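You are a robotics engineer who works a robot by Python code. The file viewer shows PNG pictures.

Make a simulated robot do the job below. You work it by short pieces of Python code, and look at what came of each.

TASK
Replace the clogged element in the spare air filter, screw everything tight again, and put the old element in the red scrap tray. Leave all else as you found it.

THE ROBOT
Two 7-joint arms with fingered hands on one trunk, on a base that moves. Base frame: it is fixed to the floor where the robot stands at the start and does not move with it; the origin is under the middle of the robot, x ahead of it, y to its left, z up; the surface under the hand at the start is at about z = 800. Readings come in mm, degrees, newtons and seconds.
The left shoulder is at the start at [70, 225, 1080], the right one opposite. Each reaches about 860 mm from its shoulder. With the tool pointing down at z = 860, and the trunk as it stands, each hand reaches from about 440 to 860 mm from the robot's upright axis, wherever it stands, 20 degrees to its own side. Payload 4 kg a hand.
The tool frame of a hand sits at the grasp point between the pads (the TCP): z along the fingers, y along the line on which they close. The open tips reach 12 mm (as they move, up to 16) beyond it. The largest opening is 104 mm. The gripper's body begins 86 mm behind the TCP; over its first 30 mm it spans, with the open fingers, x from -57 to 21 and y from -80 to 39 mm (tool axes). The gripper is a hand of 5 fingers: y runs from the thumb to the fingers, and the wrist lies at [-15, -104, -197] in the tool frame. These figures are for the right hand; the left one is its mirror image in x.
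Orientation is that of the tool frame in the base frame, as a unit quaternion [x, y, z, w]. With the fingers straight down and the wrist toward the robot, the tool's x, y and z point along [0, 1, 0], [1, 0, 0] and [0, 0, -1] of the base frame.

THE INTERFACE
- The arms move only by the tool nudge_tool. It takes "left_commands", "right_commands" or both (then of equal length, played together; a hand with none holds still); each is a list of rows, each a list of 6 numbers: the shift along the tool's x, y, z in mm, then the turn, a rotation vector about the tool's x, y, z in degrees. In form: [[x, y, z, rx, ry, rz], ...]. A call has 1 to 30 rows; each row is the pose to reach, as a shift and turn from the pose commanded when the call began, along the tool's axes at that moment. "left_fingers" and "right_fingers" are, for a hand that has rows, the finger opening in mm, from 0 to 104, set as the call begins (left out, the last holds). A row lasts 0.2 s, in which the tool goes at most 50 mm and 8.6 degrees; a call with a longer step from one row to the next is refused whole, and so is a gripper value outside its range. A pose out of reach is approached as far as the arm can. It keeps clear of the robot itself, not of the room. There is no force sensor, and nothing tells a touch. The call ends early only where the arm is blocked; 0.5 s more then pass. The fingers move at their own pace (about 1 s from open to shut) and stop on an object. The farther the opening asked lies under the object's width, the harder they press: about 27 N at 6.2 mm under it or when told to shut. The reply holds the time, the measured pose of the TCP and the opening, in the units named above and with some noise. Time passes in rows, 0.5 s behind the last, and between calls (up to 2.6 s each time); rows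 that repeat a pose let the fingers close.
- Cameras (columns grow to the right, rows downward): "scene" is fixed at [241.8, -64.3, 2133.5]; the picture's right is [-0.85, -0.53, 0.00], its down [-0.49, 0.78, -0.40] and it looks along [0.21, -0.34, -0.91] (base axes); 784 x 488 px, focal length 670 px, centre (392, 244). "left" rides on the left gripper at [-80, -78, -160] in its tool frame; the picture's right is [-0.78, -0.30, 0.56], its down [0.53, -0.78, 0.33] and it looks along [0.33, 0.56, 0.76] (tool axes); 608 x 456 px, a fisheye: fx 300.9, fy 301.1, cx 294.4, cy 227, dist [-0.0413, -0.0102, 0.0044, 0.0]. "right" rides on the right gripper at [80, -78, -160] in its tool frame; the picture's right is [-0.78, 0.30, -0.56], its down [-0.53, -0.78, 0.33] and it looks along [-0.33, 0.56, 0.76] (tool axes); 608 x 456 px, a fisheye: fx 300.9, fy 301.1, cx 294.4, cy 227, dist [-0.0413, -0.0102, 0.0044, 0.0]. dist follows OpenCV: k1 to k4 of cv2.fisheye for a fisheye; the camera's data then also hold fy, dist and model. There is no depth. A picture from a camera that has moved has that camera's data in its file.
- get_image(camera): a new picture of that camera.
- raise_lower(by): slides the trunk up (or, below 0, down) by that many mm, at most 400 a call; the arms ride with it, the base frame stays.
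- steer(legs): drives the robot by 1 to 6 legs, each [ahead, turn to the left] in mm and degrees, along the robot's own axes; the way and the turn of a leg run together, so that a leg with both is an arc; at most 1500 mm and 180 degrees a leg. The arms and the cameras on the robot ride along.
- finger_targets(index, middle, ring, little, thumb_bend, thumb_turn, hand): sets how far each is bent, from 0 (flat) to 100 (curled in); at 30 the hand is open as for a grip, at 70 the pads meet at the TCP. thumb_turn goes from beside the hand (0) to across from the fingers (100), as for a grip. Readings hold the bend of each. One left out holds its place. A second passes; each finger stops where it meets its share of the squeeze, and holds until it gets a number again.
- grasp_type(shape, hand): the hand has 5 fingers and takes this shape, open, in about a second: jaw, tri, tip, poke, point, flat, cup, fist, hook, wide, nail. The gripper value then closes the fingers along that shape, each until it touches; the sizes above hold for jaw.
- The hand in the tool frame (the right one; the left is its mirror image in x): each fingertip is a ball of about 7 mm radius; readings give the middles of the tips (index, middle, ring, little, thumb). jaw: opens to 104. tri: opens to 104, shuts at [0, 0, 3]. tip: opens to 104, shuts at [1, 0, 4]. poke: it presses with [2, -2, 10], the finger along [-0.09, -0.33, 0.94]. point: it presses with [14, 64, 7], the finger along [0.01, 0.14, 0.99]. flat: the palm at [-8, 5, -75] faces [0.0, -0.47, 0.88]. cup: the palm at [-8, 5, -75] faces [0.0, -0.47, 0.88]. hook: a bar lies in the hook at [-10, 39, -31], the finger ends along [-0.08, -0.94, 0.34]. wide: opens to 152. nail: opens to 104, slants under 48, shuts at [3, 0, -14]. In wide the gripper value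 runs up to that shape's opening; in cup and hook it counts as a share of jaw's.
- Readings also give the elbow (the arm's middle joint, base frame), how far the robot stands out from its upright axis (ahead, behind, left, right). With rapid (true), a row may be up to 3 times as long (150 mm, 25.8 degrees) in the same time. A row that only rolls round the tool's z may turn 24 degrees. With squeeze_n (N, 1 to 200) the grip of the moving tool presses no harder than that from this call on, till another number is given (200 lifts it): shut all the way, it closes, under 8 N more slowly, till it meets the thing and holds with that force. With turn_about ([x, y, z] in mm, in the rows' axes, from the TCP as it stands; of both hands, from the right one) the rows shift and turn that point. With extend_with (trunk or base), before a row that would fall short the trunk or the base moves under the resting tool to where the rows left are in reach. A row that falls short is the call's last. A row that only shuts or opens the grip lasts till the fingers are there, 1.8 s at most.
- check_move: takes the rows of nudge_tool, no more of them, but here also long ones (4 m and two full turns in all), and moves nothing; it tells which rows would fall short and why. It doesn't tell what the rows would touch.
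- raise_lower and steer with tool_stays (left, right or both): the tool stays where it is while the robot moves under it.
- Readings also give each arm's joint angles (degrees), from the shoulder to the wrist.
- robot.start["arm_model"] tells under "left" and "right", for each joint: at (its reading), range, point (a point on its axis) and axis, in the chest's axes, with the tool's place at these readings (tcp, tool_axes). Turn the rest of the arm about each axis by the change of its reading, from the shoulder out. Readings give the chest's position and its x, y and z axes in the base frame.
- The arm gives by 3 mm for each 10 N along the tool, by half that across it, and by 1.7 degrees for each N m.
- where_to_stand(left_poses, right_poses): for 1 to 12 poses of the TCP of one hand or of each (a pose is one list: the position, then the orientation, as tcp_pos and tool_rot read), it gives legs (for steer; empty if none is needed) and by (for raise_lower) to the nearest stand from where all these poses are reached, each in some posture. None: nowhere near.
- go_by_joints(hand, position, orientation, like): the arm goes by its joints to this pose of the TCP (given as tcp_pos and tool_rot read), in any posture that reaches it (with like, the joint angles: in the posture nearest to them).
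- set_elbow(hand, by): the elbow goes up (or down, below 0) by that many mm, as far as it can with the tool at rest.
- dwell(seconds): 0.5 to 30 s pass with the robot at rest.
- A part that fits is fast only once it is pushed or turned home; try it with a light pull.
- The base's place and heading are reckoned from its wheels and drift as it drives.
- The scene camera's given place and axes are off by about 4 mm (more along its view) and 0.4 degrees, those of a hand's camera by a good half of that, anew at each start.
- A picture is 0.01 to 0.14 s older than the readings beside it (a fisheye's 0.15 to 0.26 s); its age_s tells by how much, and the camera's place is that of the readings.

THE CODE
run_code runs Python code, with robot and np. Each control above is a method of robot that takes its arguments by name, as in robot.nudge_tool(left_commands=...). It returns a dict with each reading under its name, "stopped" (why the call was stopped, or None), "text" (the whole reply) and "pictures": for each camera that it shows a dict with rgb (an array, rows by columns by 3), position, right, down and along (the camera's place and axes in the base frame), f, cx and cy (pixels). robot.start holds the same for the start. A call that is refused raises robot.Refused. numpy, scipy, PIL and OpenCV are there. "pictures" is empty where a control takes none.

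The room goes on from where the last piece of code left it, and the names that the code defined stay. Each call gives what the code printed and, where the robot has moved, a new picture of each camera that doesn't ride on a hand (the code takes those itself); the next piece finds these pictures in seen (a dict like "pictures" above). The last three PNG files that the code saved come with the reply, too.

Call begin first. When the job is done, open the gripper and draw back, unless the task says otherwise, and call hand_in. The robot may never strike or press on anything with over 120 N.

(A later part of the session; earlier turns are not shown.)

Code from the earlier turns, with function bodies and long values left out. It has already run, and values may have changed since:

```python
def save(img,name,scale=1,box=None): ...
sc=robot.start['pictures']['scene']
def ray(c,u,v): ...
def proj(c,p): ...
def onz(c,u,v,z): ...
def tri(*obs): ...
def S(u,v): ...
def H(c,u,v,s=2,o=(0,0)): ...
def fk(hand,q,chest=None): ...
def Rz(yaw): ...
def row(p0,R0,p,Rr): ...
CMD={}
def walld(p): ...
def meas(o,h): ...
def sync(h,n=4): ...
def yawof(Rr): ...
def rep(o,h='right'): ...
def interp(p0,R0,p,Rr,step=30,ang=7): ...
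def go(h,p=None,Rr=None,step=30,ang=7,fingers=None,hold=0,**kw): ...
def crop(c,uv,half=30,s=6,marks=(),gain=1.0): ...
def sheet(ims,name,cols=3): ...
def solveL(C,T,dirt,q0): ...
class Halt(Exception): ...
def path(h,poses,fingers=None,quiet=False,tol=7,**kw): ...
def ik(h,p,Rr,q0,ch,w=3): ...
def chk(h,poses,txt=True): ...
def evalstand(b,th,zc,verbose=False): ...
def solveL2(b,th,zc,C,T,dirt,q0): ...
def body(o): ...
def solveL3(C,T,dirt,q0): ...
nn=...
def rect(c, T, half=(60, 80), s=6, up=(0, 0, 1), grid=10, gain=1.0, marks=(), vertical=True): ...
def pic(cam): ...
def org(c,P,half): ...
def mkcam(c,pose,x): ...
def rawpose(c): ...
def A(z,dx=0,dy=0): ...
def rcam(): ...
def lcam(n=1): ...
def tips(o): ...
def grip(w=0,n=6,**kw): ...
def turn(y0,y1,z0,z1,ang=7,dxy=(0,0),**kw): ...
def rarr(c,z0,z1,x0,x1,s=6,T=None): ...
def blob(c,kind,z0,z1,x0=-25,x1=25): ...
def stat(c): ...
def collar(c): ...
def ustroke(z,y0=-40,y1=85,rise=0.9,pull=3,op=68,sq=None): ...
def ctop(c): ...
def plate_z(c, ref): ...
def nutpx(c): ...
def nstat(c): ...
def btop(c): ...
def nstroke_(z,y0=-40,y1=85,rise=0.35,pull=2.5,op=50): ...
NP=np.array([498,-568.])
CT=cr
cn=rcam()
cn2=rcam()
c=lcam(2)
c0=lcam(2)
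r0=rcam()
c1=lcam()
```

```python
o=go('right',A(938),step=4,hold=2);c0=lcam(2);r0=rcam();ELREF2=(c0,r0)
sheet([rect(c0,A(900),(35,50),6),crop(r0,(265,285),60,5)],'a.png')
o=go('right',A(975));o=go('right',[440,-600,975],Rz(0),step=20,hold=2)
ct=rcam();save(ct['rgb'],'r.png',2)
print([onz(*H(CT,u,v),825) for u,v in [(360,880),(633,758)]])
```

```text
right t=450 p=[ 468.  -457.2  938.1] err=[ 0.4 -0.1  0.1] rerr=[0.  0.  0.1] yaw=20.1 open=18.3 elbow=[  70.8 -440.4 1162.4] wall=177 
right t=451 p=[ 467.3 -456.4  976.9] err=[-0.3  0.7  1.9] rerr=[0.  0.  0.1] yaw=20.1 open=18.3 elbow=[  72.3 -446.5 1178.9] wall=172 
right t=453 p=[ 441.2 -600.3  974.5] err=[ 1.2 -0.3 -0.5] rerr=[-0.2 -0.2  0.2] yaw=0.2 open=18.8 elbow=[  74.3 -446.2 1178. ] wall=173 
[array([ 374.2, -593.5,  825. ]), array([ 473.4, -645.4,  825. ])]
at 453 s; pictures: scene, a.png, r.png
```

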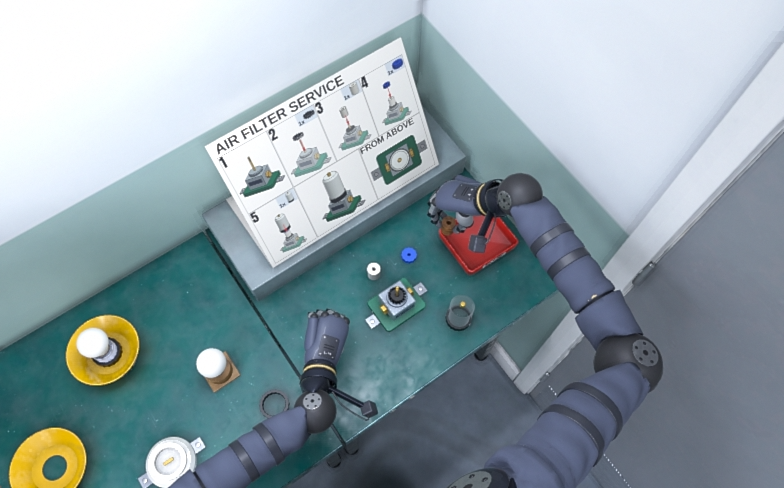

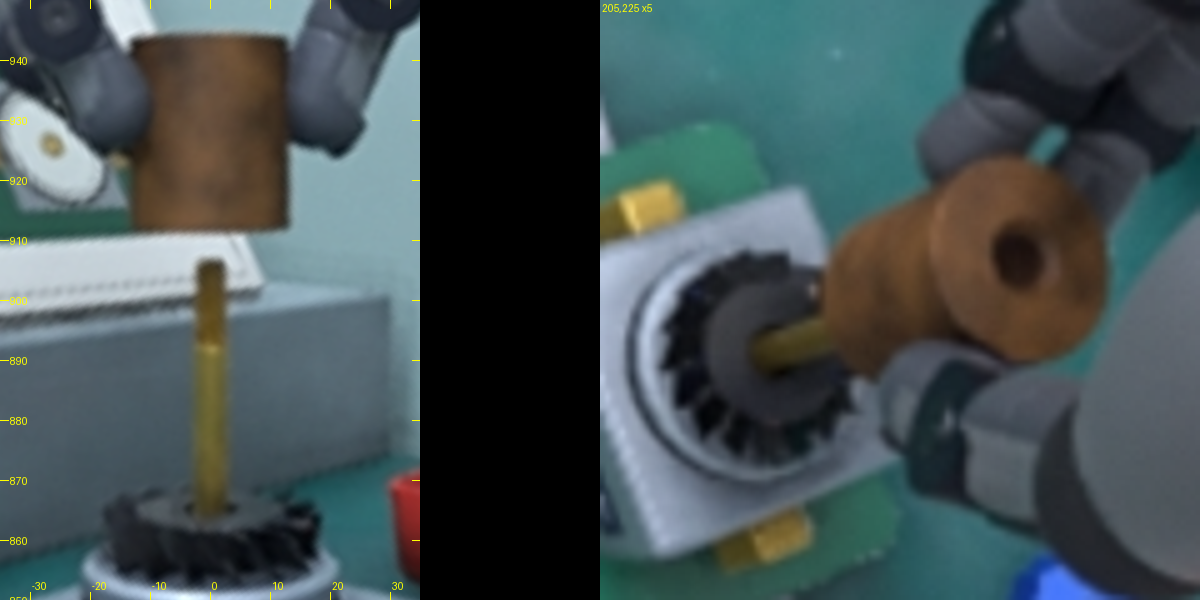

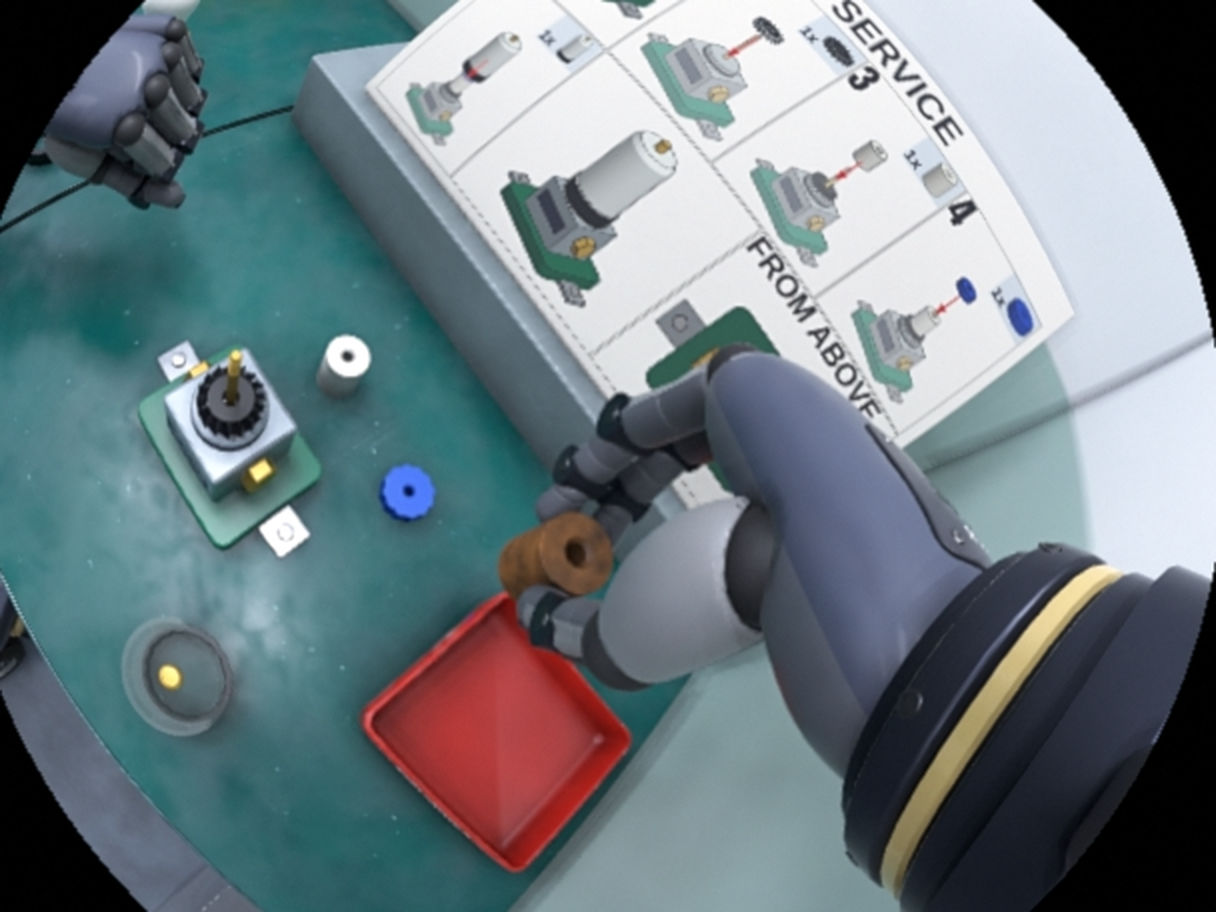

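```python
print(tri(H(CT,354,880),H(ct,364,718)),tri(H(CT,636,756),H(ct,505,593)))
cor=np.array([onz(*H(ct,u,v),825) for u,v in [(364,718),(505,593),(630,740),(516,870)]]);print(cor,cor.mean(0),walld(cor))
print('table edge',[walld(onz(*H(ct,u,v),797)) for u,v in [(515,908),(690,675)]])
```

```text
(array([ 371.5, -595.6,  815.6]), array([0.1, 0.1])) (array([ 465. , -631.6,  846.3]), array([0.8, 0.8]))
[[ 371.2 -593.4  825. ]
 [ 471.8 -639.9  825. ]
 [ 420.7 -754.7  825. ]
 [ 317.8 -706.8  825. ]] [ 395.4 -673.7  825. ] [152.9 149.2  23.6  27.7]
table edge [np.float64(-8.216845661681646), np.float64(-3.380939396532881)]
at 453 s; pictures: none, as the robot has not moved
```

```python
TP=np.array([401,-660.])
chk('right',[(np.array([*TP,900]),Rz(-33)),(np.array([*TP,824]),Rz(-33))])
o=go('right',[*TP,930],Rz(-33),step=20)
o=go('right',[*TP,850],step=15,hold=1);c1=rcam()
for zz in (834,830,827,825,823):
    o=go('right',[*TP,zz],step=8,hold=1);print('   ',tips(o).ravel())
    if zz<831 and o['right_tcp_pos'][2]-zz>2.5: break
c2=rcam();sheet([crop(c1,(265,285),110,3),crop(c2,(265,285),110,3)],'a.png')
```

```text
every row is in reach
right t=455 p=[ 402.7 -660.5  930.8] err=[ 1.7 -0.5  0.8] rerr=[-0.1 -0.1  0.1] yaw=-32.9 open=18.4 elbow=[  54.2 -443.8 1189.6] wall=167 
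right t=456 p=[ 399.6 -659.6  848.7] err=[-1.4  0.4 -1.3] rerr=[-0.  -0.2  0.1] yaw=-32.9 open=18.4 elbow=[  71.6 -432.1 1143.1] wall=185 
right t=457 p=[ 401.4 -661.   832.3] err=[ 0.4 -1.  -1.7] rerr=[-0.  -0.2  0.1] yaw=-32.9 open=18.4 elbow=[  80.2 -427.5 1133.1] wall=192 
    [  9.4  15.7   4.5  -8.9  15.5   2.6  -0.3 -18.    2.9]
right t=458 p=[ 401.3 -660.4  829.1] err=[ 0.3 -0.4 -0.9] rerr=[-0.  -0.2  0.1] yaw=-32.9 open=18.4 elbow=[  81.3 -429.  1130.5] wall=192 
    [  9.4  15.7   4.5  -8.9  15.5   2.6  -0.3 -18.    2.9]
right t=459 p=[ 402.4 -661.3  828. ] err=[ 1.4 -1.3  1. ] rerr=[-0.2 -0.1  0.1] yaw=-32.9 open=18.7 elbow=[  83.4 -430.8 1131.7] wall=191 
    [  8.8  14.9   4.1  -8.9  15.5   2.6   1.8 -17.6   2.8]
right t=459 p=[ 402.3 -661.1  827.7] err=[ 1.3 -1.1  2.7] rerr=[-0.1 -0.2  0.1] yaw=-32.9 open=18.7 elbow=[  83.4 -430.8 1131.7] wall=191 
    [  8.8  14.9   4.1  -8.9  15.5   2.6   1.8 -17.6   2.8]
at 459 s; pictures: scene, a.png
```

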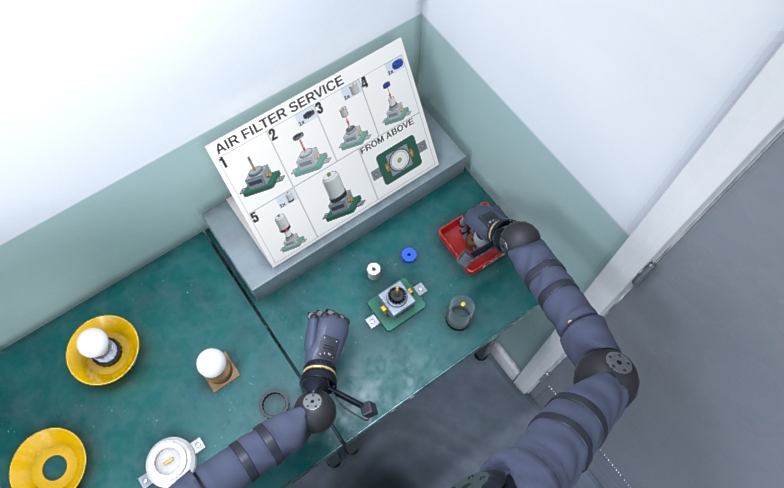

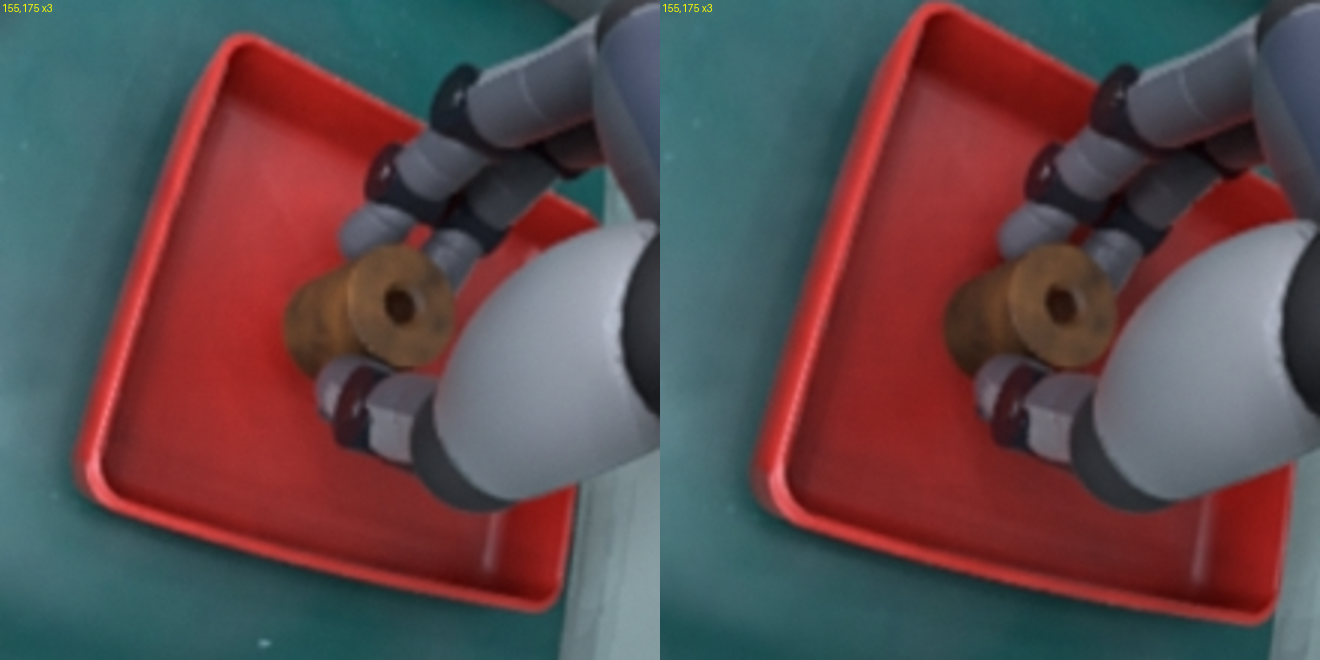

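```python
go('right',[*TP,826.5],quiet=True)
o=grip(42,4)
o=go('right',[*TP,880],step=10,hold=1);c1=rcam()
o=go('right',[*TP,960]);
NE=np.array([545,-491.1])
chk('right',[(np.array([*NE,960]),Rz(60)),(np.array([*NE,822]),Rz(60))])
o=go('right',[*NE,960],Rz(60),step=20,fingers=48)
o=go('right',[*NE,865],step=15,hold=2);c2=rcam()
sheet([crop(c1,(265,285),110,3),crop(c2,(255,290),55,6,marks=[proj(c2,[*NE,829]),proj(c2,[*NE,797])])],'a.png')
```

```text
right t=462 p=[ 402.1 -658.6  825.5] err=[ 1.1  1.4 -1. ] rerr=[-0.1 -0.1  0.1] yaw=-32.9 open=41.7 elbow=[  83.4 -430.8 1131.7] wall=191 
  tips [  8.8  28.2   4.5  -9.2  28.9   4.    0.3 -29.7   2.1]
right t=463 p=[ 401.3 -660.   879.2] err=[ 0.3  0.  -0.8] rerr=[-0.1 -0.1  0.1] yaw=-32.9 open=41.7 elbow=[  65.1 -436.  1160.2] wall=179 
right t=464 p=[ 399.4 -657.8  960.3] err=[-1.6  2.2  0.3] rerr=[-0.1 -0.1  0.2] yaw=-32.8 open=41.7 elbow=[  47.2 -446.  1204.7] wall=163 
every row is in reach
right t=468 p=[ 546.7 -490.3  960.3] err=[1.7 0.8 0.3] rerr=[-0.1  0.3  0.2] yaw=60.2 open=47.0 elbow=[ 240.8 -432.2 1145.7] wall=251 
right t=469 p=[ 545.4 -490.1  864.4] err=[ 0.4  1.  -0.6] rerr=[-0.2  0.2  0.1] yaw=60.1 open=47.0 elbow=[ 254.7 -408.8 1115.8] wall=278
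at 470 s; pictures: scene, a.png
```

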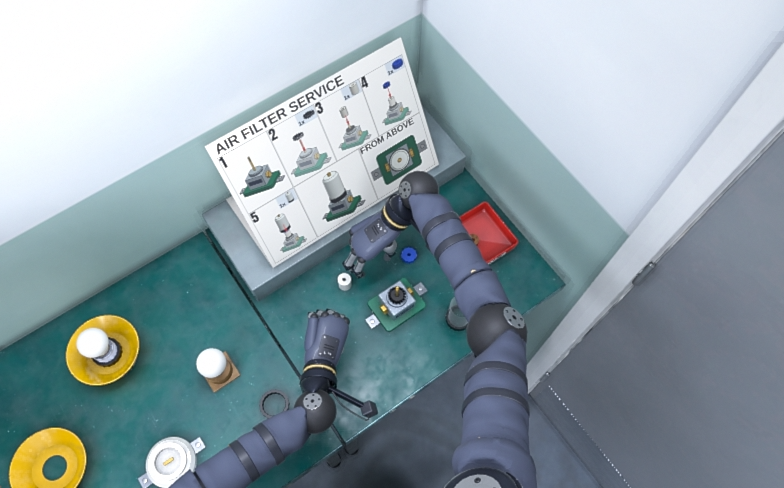

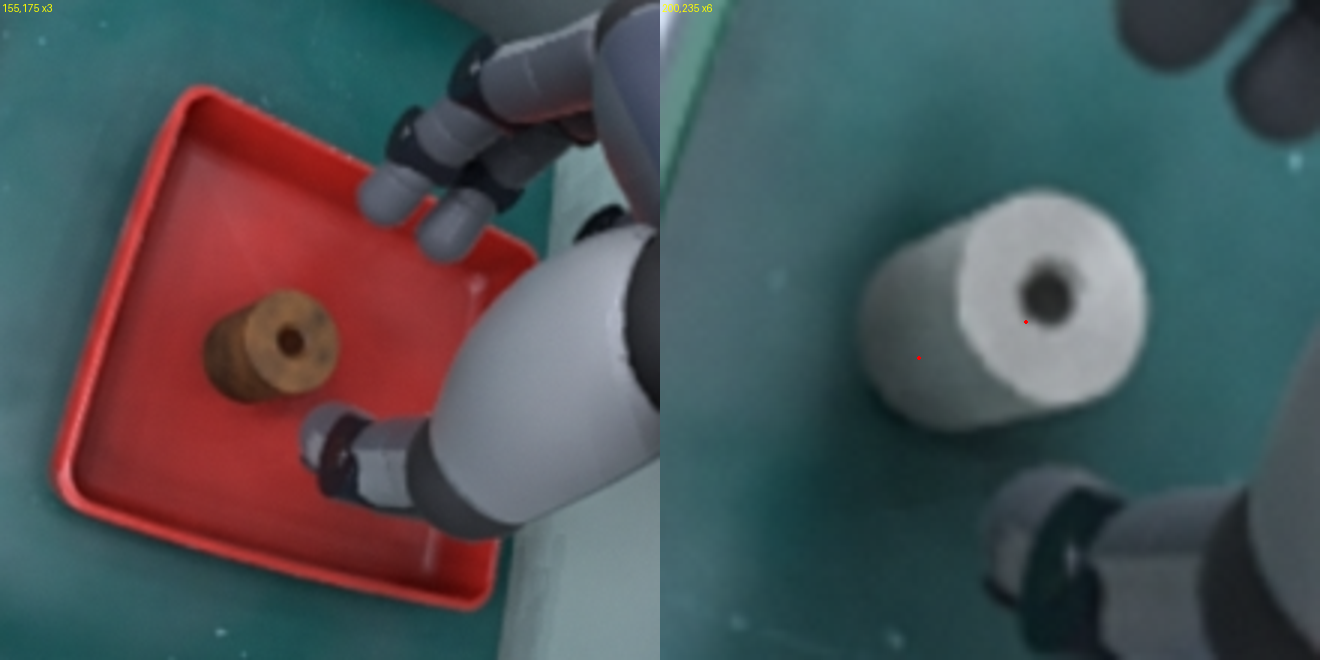

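```python
s2=pic('scene');c3=rcam();cl=lcam()
sheet([crop(seen['scene'],(372,275),60,5),crop(s2,(372,275),60,5)],'a.png')
save(c3['rgb'],'r.png',2);save(cl['rgb'],'l.png',2)
print(onz(s2,344,281,829),onz(sc,373.5,269,829))
```

```text
[ 587.  -428.3  829. ] [ 549.6 -483.4  829. ]
at 470 s; pictures: a.png, r.png, l.png
```

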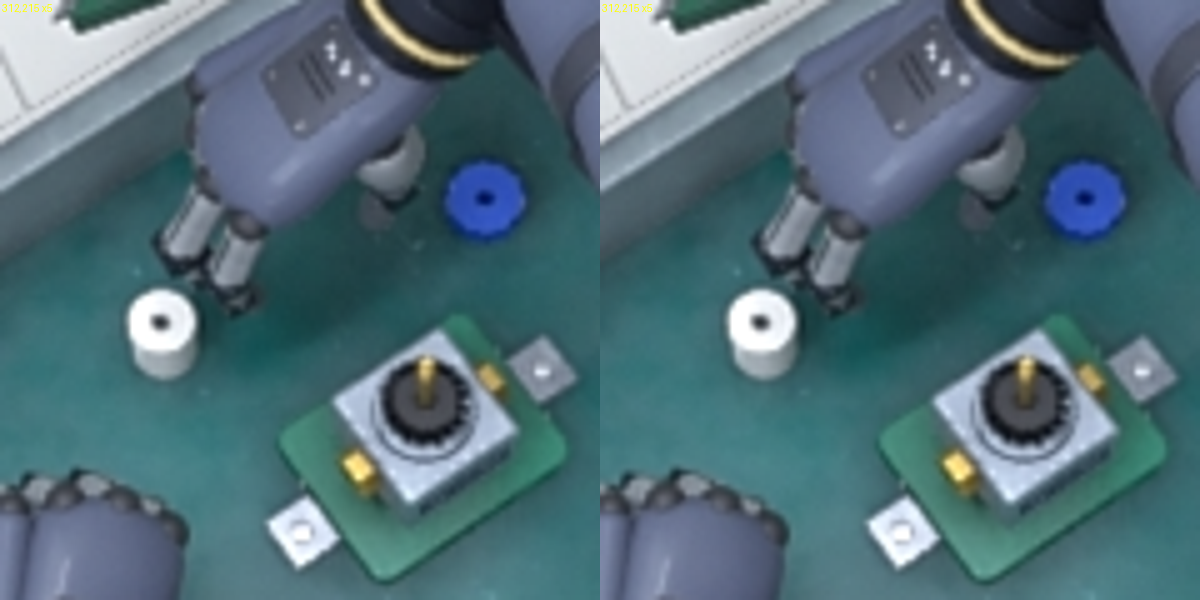

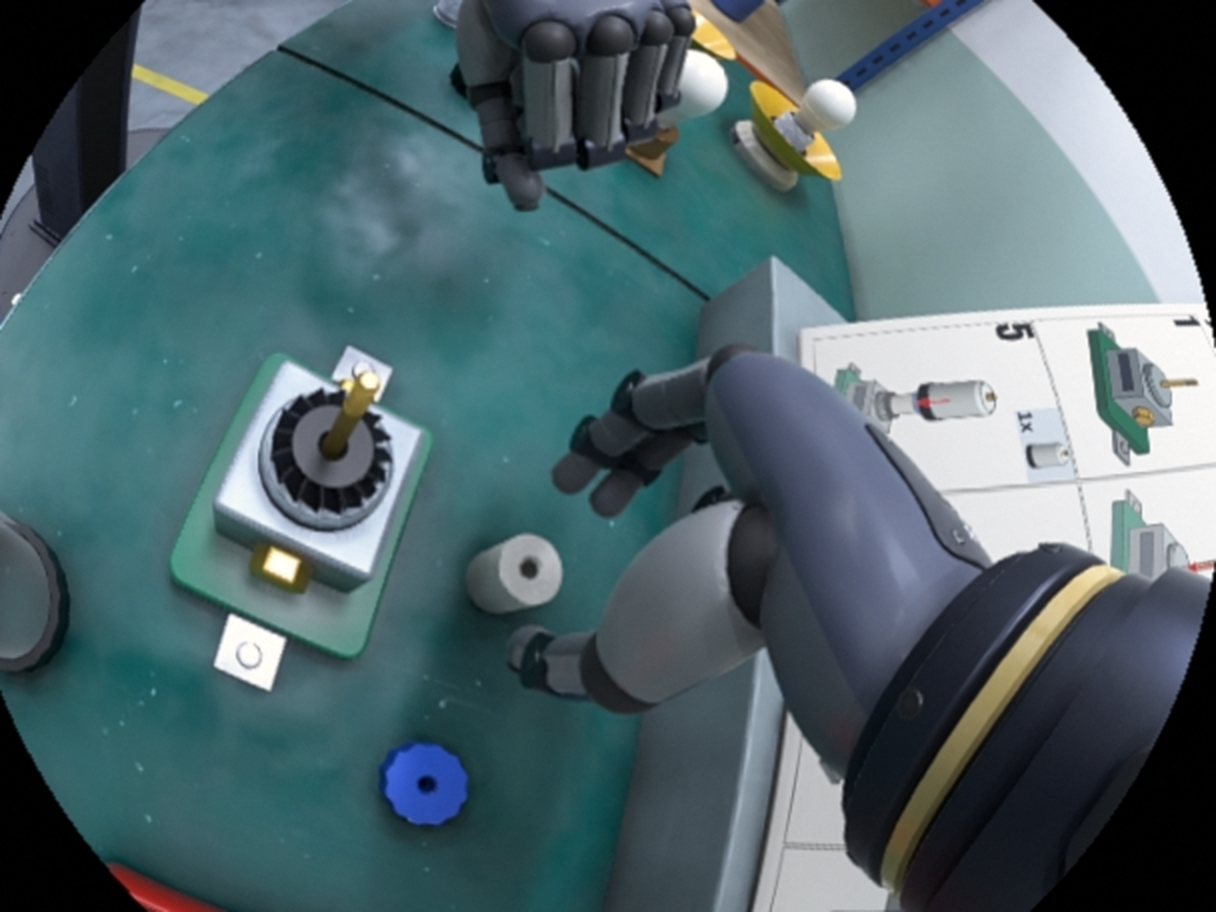

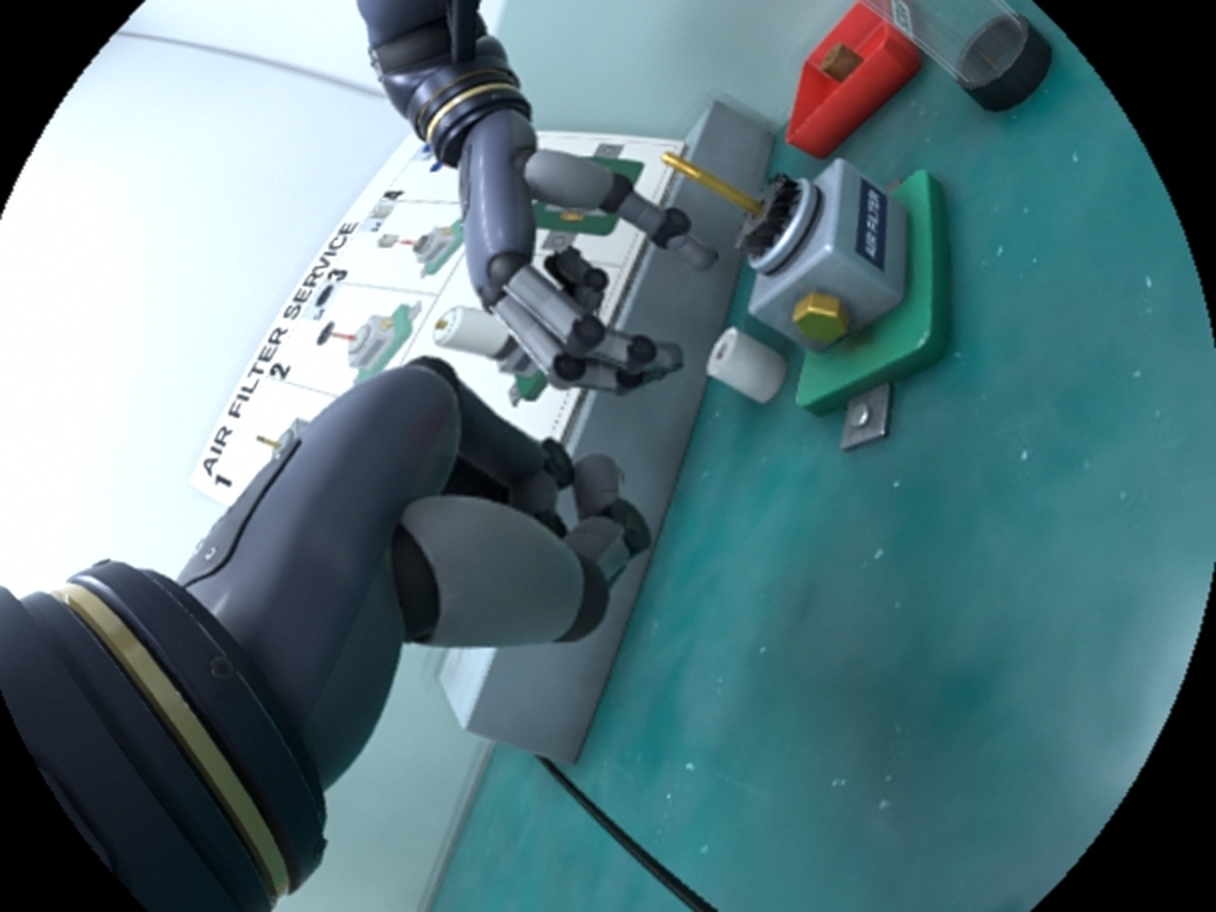

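```python
o=robot.dwell(seconds=1.5)
s2=pic('scene');c3=rcam();cl=lcam()
print(s2['age_s'],c3['age_s'],cl['age_s'])
crop(s2,(372,275),60,5).save('a.png')
save(c3['rgb'],'r.png',2);save(cl['rgb'],'l.png',2)
```

```text
0.05 0.229 0.206
at 471 s; pictures: scene, a.png, r.png, l.png
```

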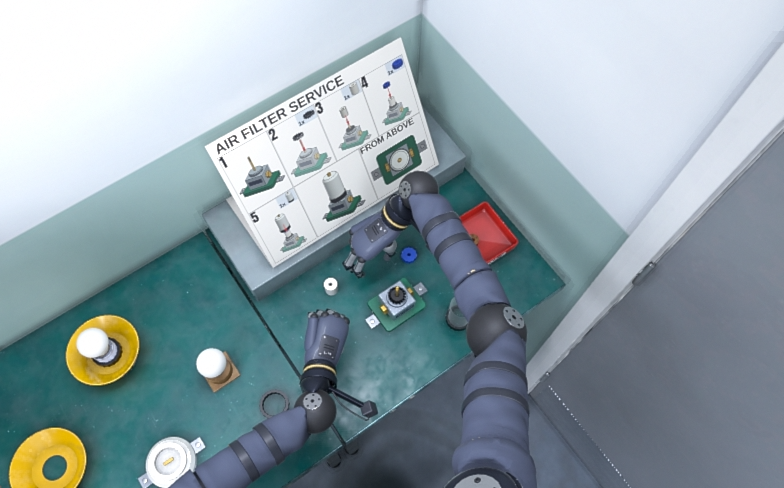

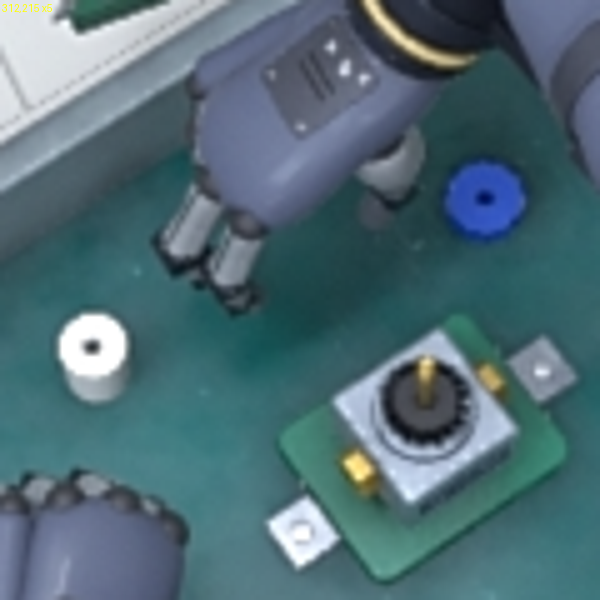

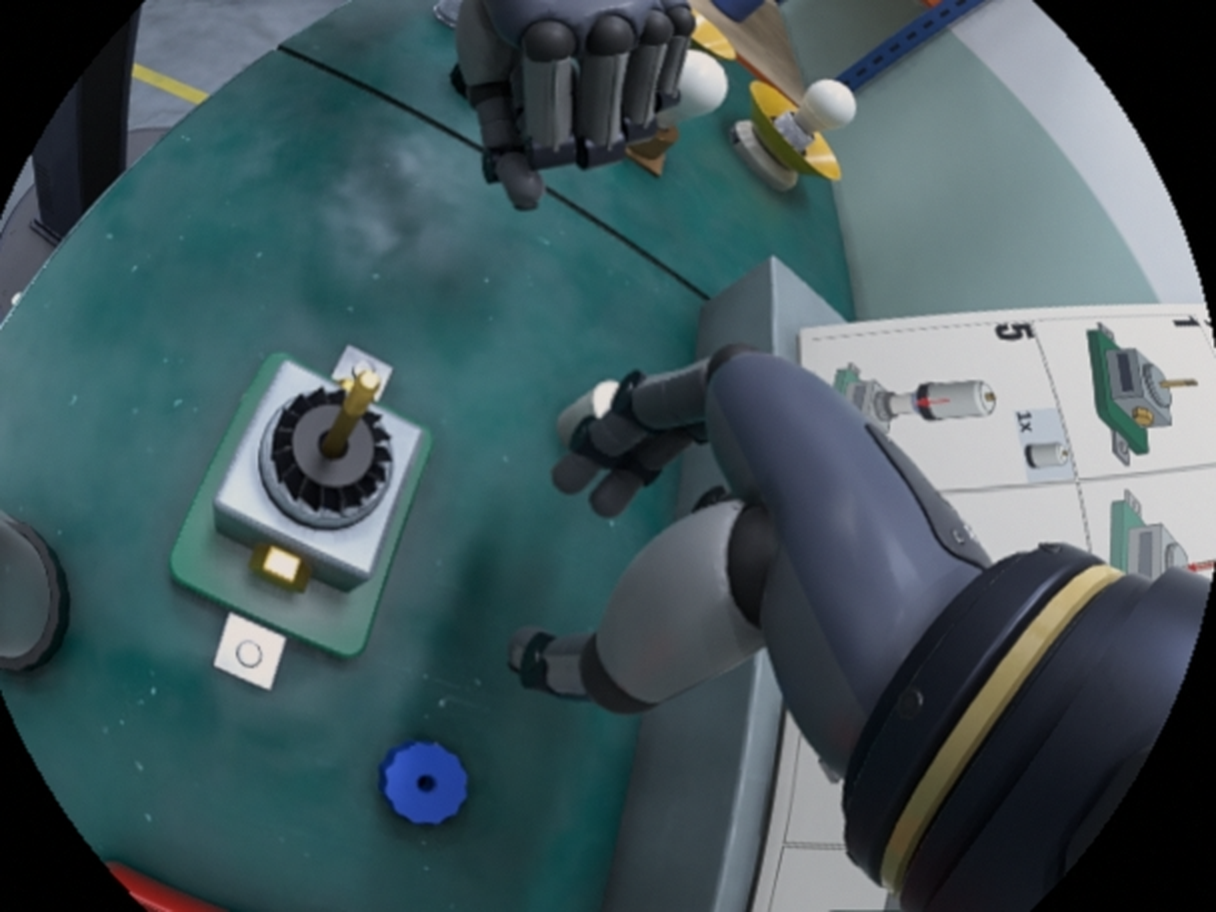

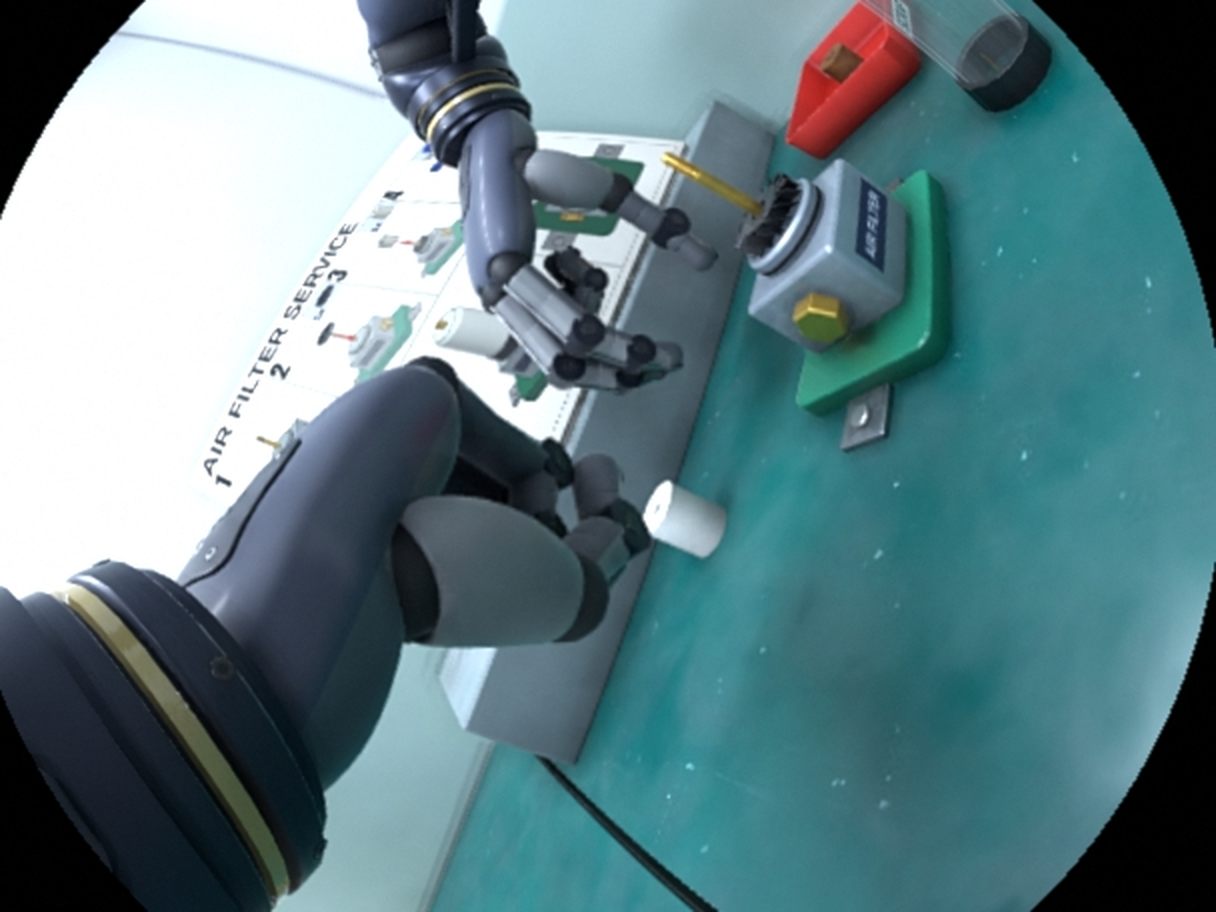

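```python
e_s=onz(s2,312+92.5/5-.5,215+347.5/5-.5,829)+(np.array([547,-488,829])-onz(sc,373.5,269,829))
e_l=onz(*H(cl,660,511),830.5);print(e_s,e_l)
LV=CMD['left']
o=go('left',LV[0]+[-30,85,35],step=15)
NE=((e_s+e_l)/2)[:2]
o=go('right',[545,-491,900],step=15)
chk('right',[(np.array([*NE,900]),Rz(45)),(np.array([*NE,822]),Rz(45))])
o=go('right',[*NE,900],Rz(45),step=15,hold=2);robot.dwell(seconds=1);c2=rcam()
crop(c2,(245,295),60,7,marks=[proj(c2,[*NE,829]),proj(c2,[*NE,797])]).save('a.png')
```

```text
[ 605.4 -412.1  829. ] [ 596.8 -409.7  830.5]
left t=473 p=[ 525.9 -253.4  907.8] err=[-0.2  2.9  0.5] rerr=[0.  0.2 0.2] yaw=-83.3 open=0.0 elbow=[ 570.1  187.9 1038.6] wall=950 
right t=474 p=[ 546.5 -490.1  900.7] err=[1.5 0.9 0.7] rerr=[-0.2  0.1  0.1] yaw=60.1 open=47.0 elbow=[ 249.2 -421.  1127.8] wall=264 
every row is in reach
right t=476 p=[ 599.3 -409.9  899.3] err=[-1.8  1.  -0.7] rerr=[ 0.2 -0.2  0.3] yaw=45.3 open=47.0 elbow=[ 238.5 -405.6 1096.4] wall=274
at 477 s; pictures: scene, a.png
```

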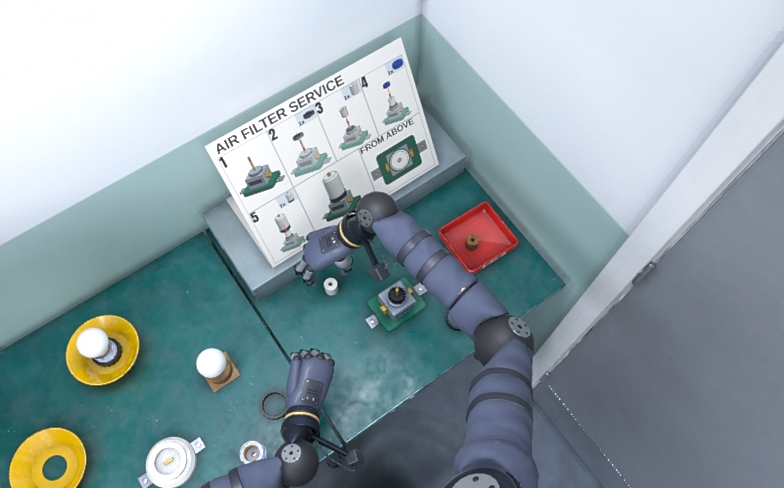

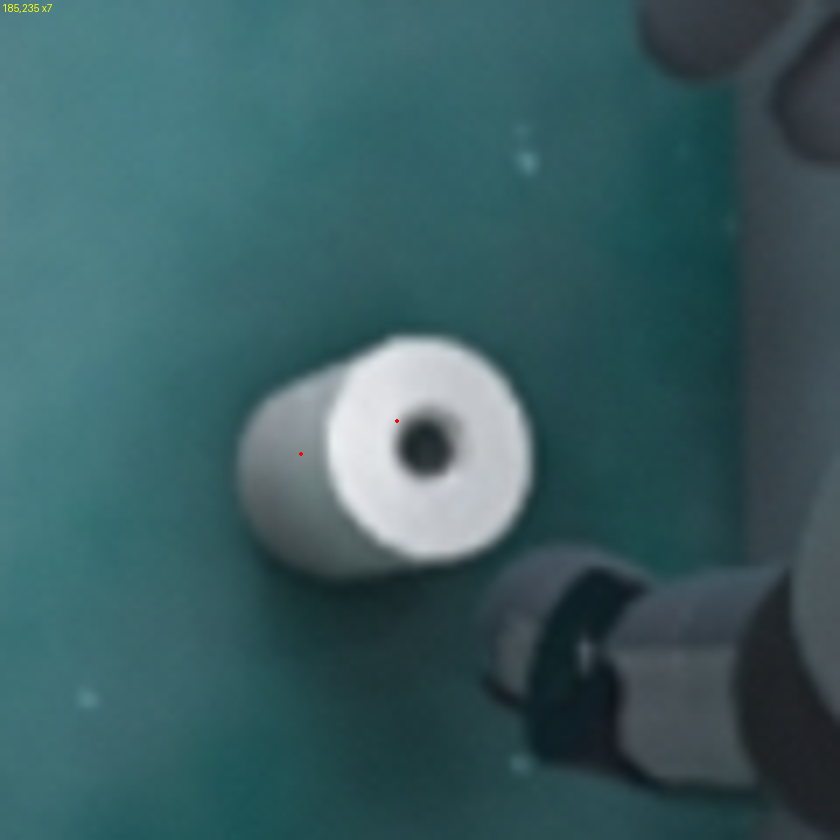

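```python
e=onz(*H(c2,430,447,7,(185,235)),829);print(e,e@nn,onz(*H(c2,745,400,7,(185,235)),797)@nn)
NE=e[:2]
chk('right',[(np.array([*NE,900]),Rz(68)),(np.array([*NE,822]),Rz(68))])
o=go('right',[*NE,870],Rz(68),step=12,hold=2);c2=rcam()
def wtop(c,P):
    uv=proj(c,P);a=c['rgb'].astype(float).mean(2);Y,X=np.mgrid[:456,:608]
    m=((X-uv[0])**2+(Y-uv[1])**2<10**2);w=np.clip(np.percentile(a[m],80)*0.8-a,0,None)*m
    return np.array([(w*X).sum(),(w*Y).sum()])/w.sum()
uv=wtop(c2,[*NE,829]);print(onz(c2,*uv,829))
crop(c2,(255,290),60,6,marks=[proj(c2,[*NE,829]),proj(c2,[*NE,797])]).save('a.png')
```

```text
[ 604.1 -415.1  829. ] 717.8049990122231 784.7765606580866
every row is in reach
right t=478 p=[ 603.5 -415.   871.6] err=[-0.6  0.1  1.6] rerr=[ 0.1 -0.  -0. ] yaw=68.0 open=47.0 elbow=[ 299.3 -390.5 1116.8] wall=312 
[ 600.7 -415.9  829. ]
at 478 s; pictures: scene, a.png
```

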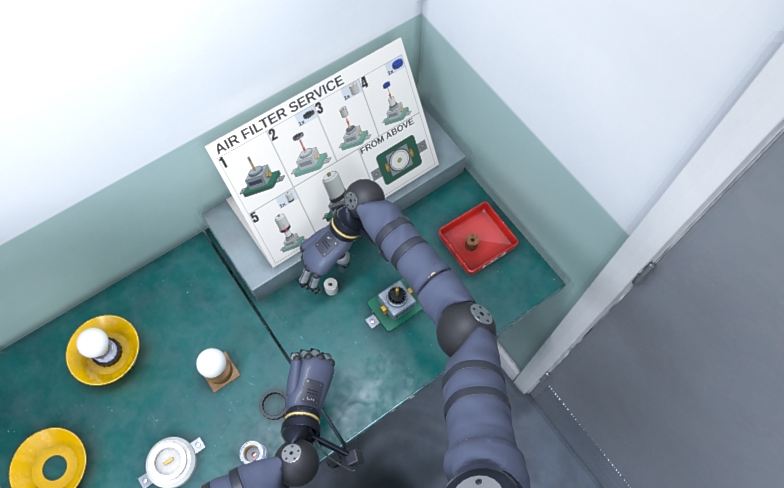

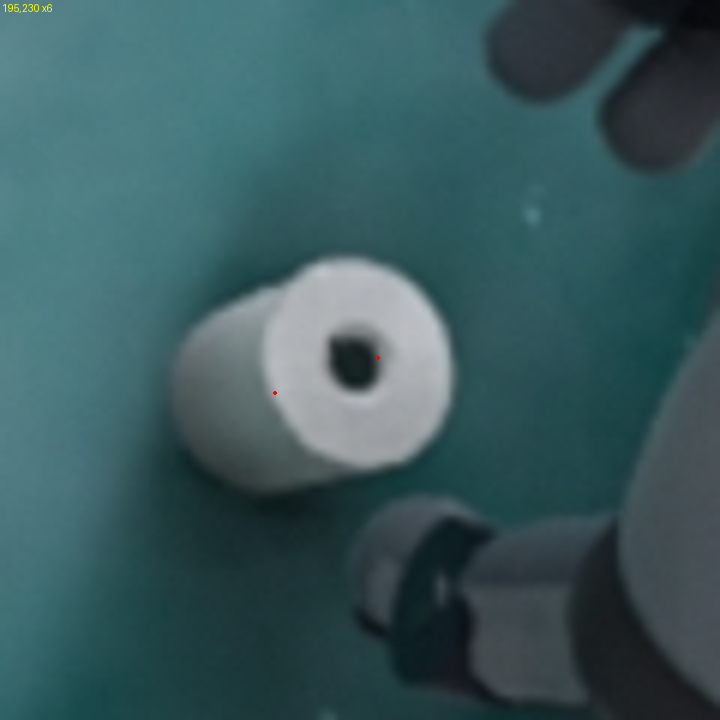

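```python
NE=np.array([601.5,-415.7])
o=go('right',[*NE,846],step=8,hold=1);c1=rcam();print(onz(c1,*wtop(c1,[*NE,829]),829))
o=go('right',[*NE,825],step=5,hold=2);c2=rcam();print(onz(c2,*wtop(c2,[*NE,829]),829))
sheet([crop(c2,(275,280),60,5),crop(ELREF2[1],(275,280),60,5)],'a.png');save(pic('left')['rgb'],'l.png',2)
```

```text
right t=480 p=[ 600.  -414.2  844.8] err=[-1.5  1.5 -1.2] rerr=[ 0.1 -0.  -0. ] yaw=68.0 open=47.0 elbow=[ 301.8 -380.3 1105.9] wall=322 
[ 602.3 -416.6  829. ]
right t=481 p=[ 601.  -414.6  825.2] err=[-0.5  1.1  0.2] rerr=[ 0.1 -0.  -0. ] yaw=68.0 open=47.0 elbow=[ 313.6 -370.3 1102.4] wall=336 
[ 601.5 -416.8  829. ]
at 481 s; pictures: scene, a.png, l.png
```

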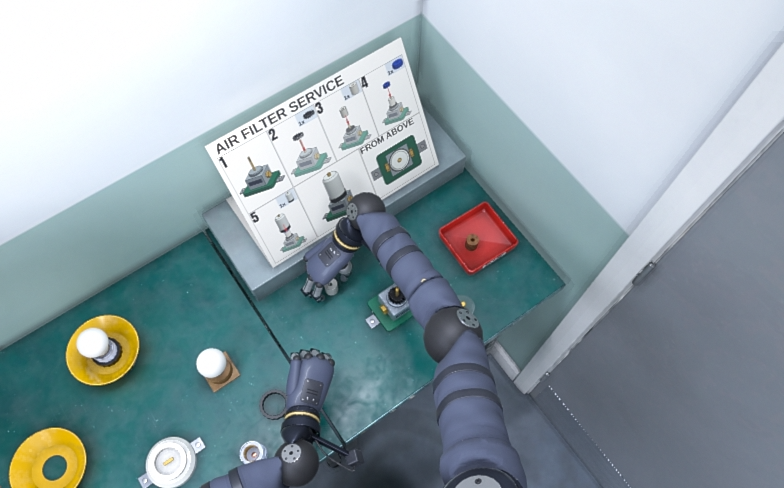

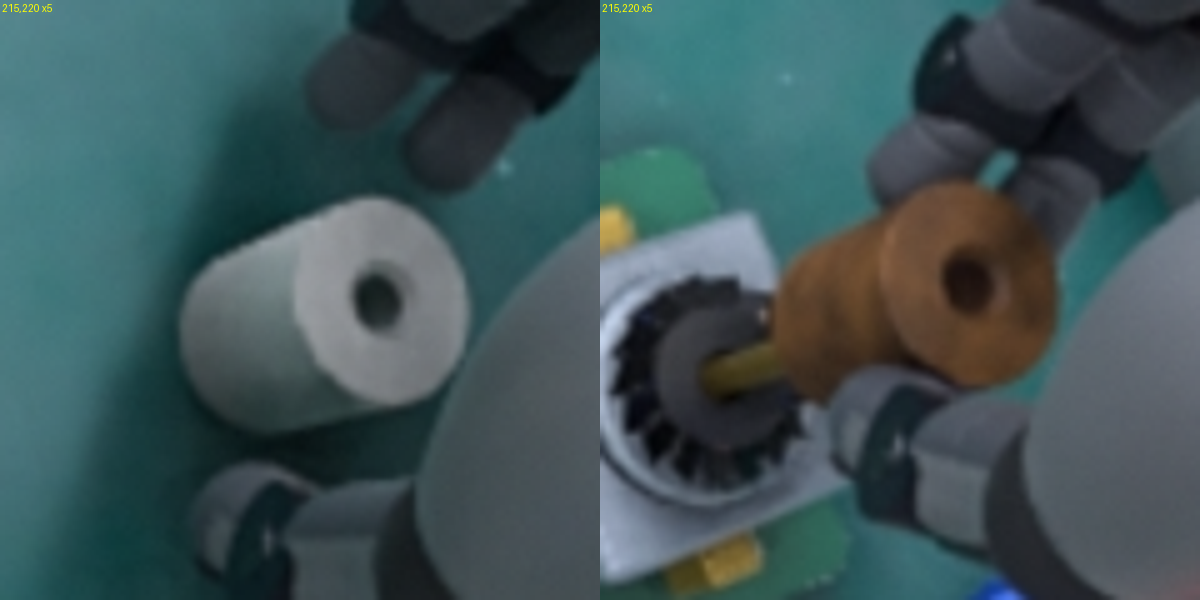

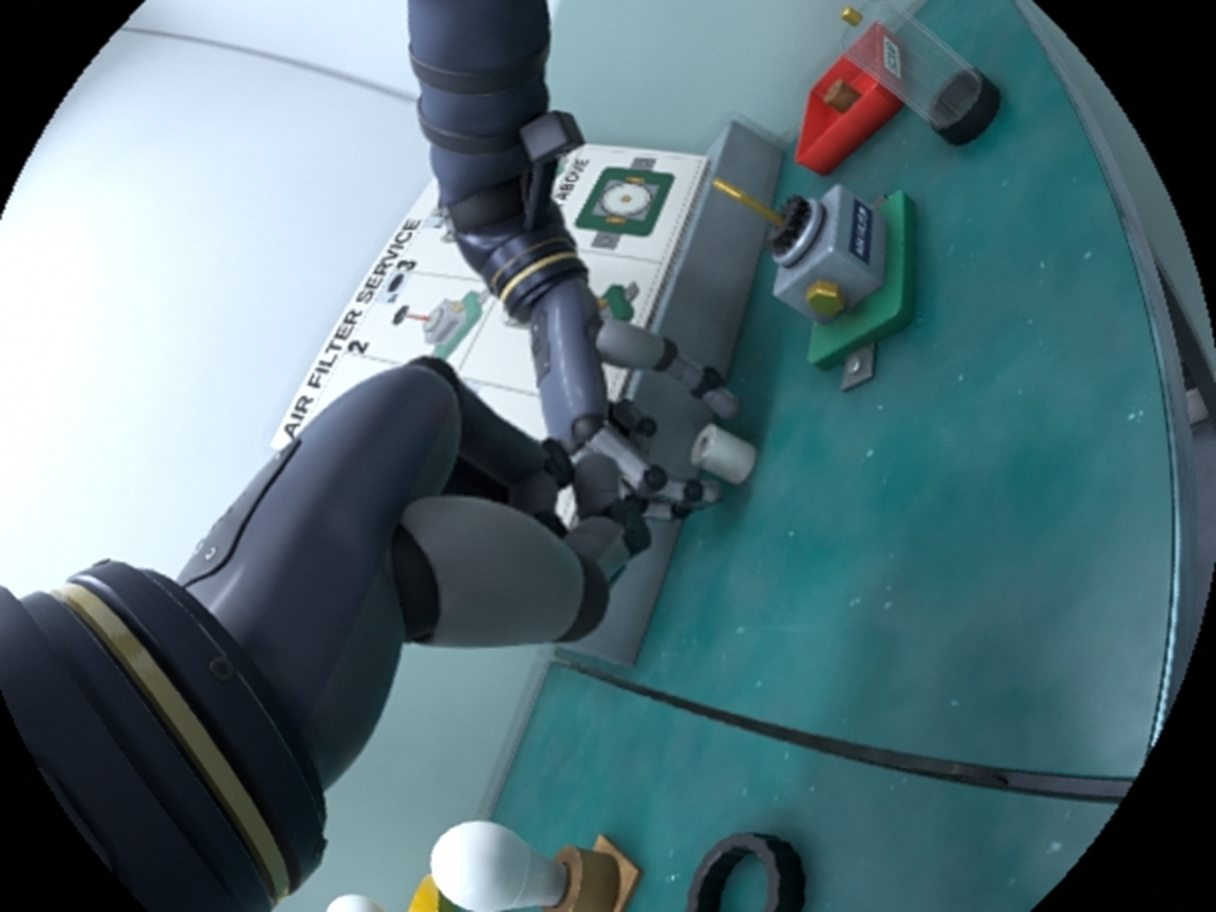

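```python
def intool(c,u,v,zt):
    p,Rr=c['cmd'];return Rr.inv().apply(onz(c,u,v,p[2]-zt)-p)
a=intool(*H(c2,381,302,5,(215,220)),-4.5);b_=intool(*H(ELREF2[1],369,284,5,(215,220)),-4.5);print(a,b_)
dlt=CMD['right'][1].apply(a-b_);print(dlt)
o=go('right',CMD['right'][0]+[dlt[0],dlt[1],0],hold=2);c1=rcam()
o=grip(0,6,squeeze_n=12);c2=rcam()
o=go('right',CMD['right'][0]+[0,0,20],step=5,hold=1);c3=rcam()
sheet([crop(x,(275,280),45,5) for x in (c1,c2,c3)],'a.png')
```

```text
[-0.8 -1.3 -4.5] [ 1.7 -0.  -4.5]
[ 1.8 -2.1  0. ]
right t=482 p=[ 602.3 -417.2  825.1] err=[-1.   0.6  0.1] rerr=[ 0.1 -0.  -0. ] yaw=68.0 open=47.0 elbow=[ 316.8 -369.7 1104.7] wall=338 
right t=484 p=[ 602.  -417.3  824.9] err=[-1.3  0.5 -0.1] rerr=[ 0.1 -0.  -0. ] yaw=68.0 open=19.9 elbow=[ 316.8 -369.7 1104.7] wall=338 
  tips [  8.   16.8   4.6  -9.   16.6   2.6  -0.3 -16.7   2.8]
right t=485 p=[ 603.6 -416.8  845.7] err=[0.3 1.  0.7] rerr=[ 0.1 -0.  -0. ] yaw=68.0 open=19.9 elbow=[ 309.7 -377.3 1105.7] wall=328
at 485 s; pictures: scene, a.png
```

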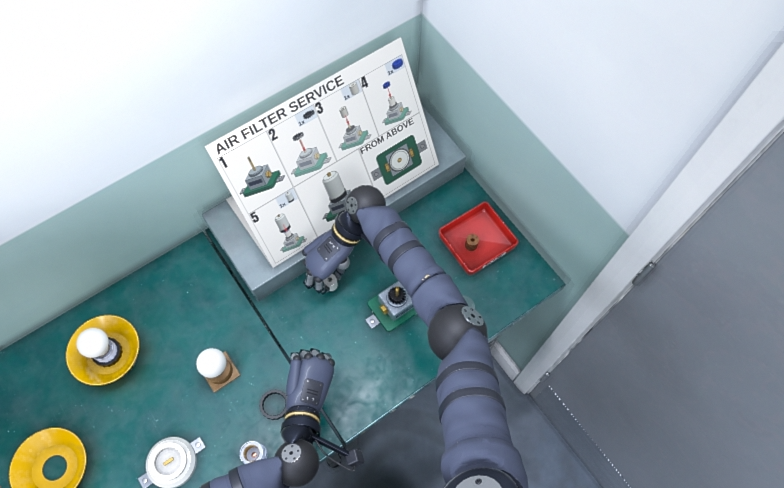

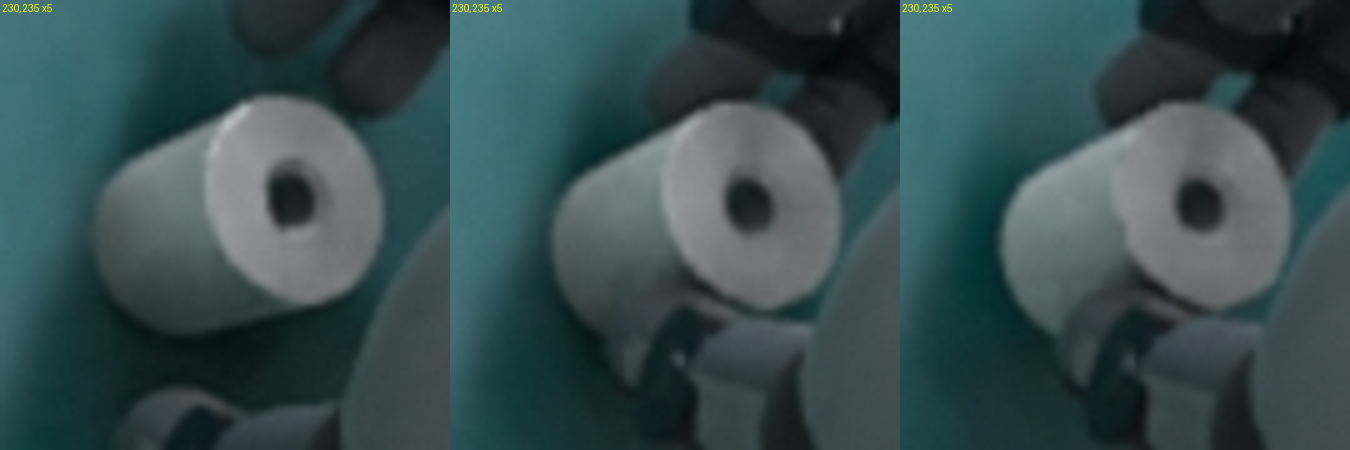

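```python
o=go('right',[*CMD['right'][0][:2],965],step=15)
o=go('right',A(965),Rz(20),step=20)
o=go('left',LV[0],LV[1],step=15,hold=2)
o=go('right',A(940),step=6,hold=2)
c=lcam(3);r1=rcam()
def rodx(c,z0=872,z1=890):
    a,X,Z=rarr(c,z0,z1,-15,15);w=np.clip(((a[...,0]+a[...,1])/2-a[...,2]-5)/20,0,1);return round((w*X).sum()/w.sum(),2)
print(rodx(c),rodx(ELREF2[0]),blob(c,'brass',800,836,-45,-5),blob(ELREF2[0],'brass',800,836,-45,-5))
sheet([rect(c,A(905),(35,45),7),rect(ELREF2[0],A(905),(35,45),7)],'a.png')
sheet([crop(r1,(265,285),50,6),crop(ELREF2[1],(265,285),50,6)],'b.png')
```

```text
right t=487 p=[ 603.7 -417.5  964.9] err=[ 0.4  0.3 -0.1] rerr=[ 0.1 -0.1 -0. ] yaw=68.0 open=19.9 elbow=[ 289.1 -411.2 1141. ] wall=289 
right t=490 p=[ 466.6 -454.7  966. ] err=[-1.   2.4  1. ] rerr=[-0.2 -0.   0. ] yaw=20.0 open=19.9 elbow=[  69.6 -441.3 1167.5] wall=176 
left t=492 p=[ 555.4 -339.8  873. ] err=[-0.7  1.5  0.7] rerr=[0.2 0.2 0.2] yaw=-83.2 open=0.0 elbow=[ 547.8  119.2 1048.2] wall=878 
right t=493 p=[ 467.7 -457.1  941.7] err=[0.1 0.  1.7] rerr=[-0.1  0.1  0.2] yaw=20.2 open=19.0 elbow=[  67.7 -438.8 1163. ] wall=177 
1.9 0.15 [-18.5 819.3 162.2] [-20.3 822.  157.3]
at 493 s; pictures: scene, a.png, b.png
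```

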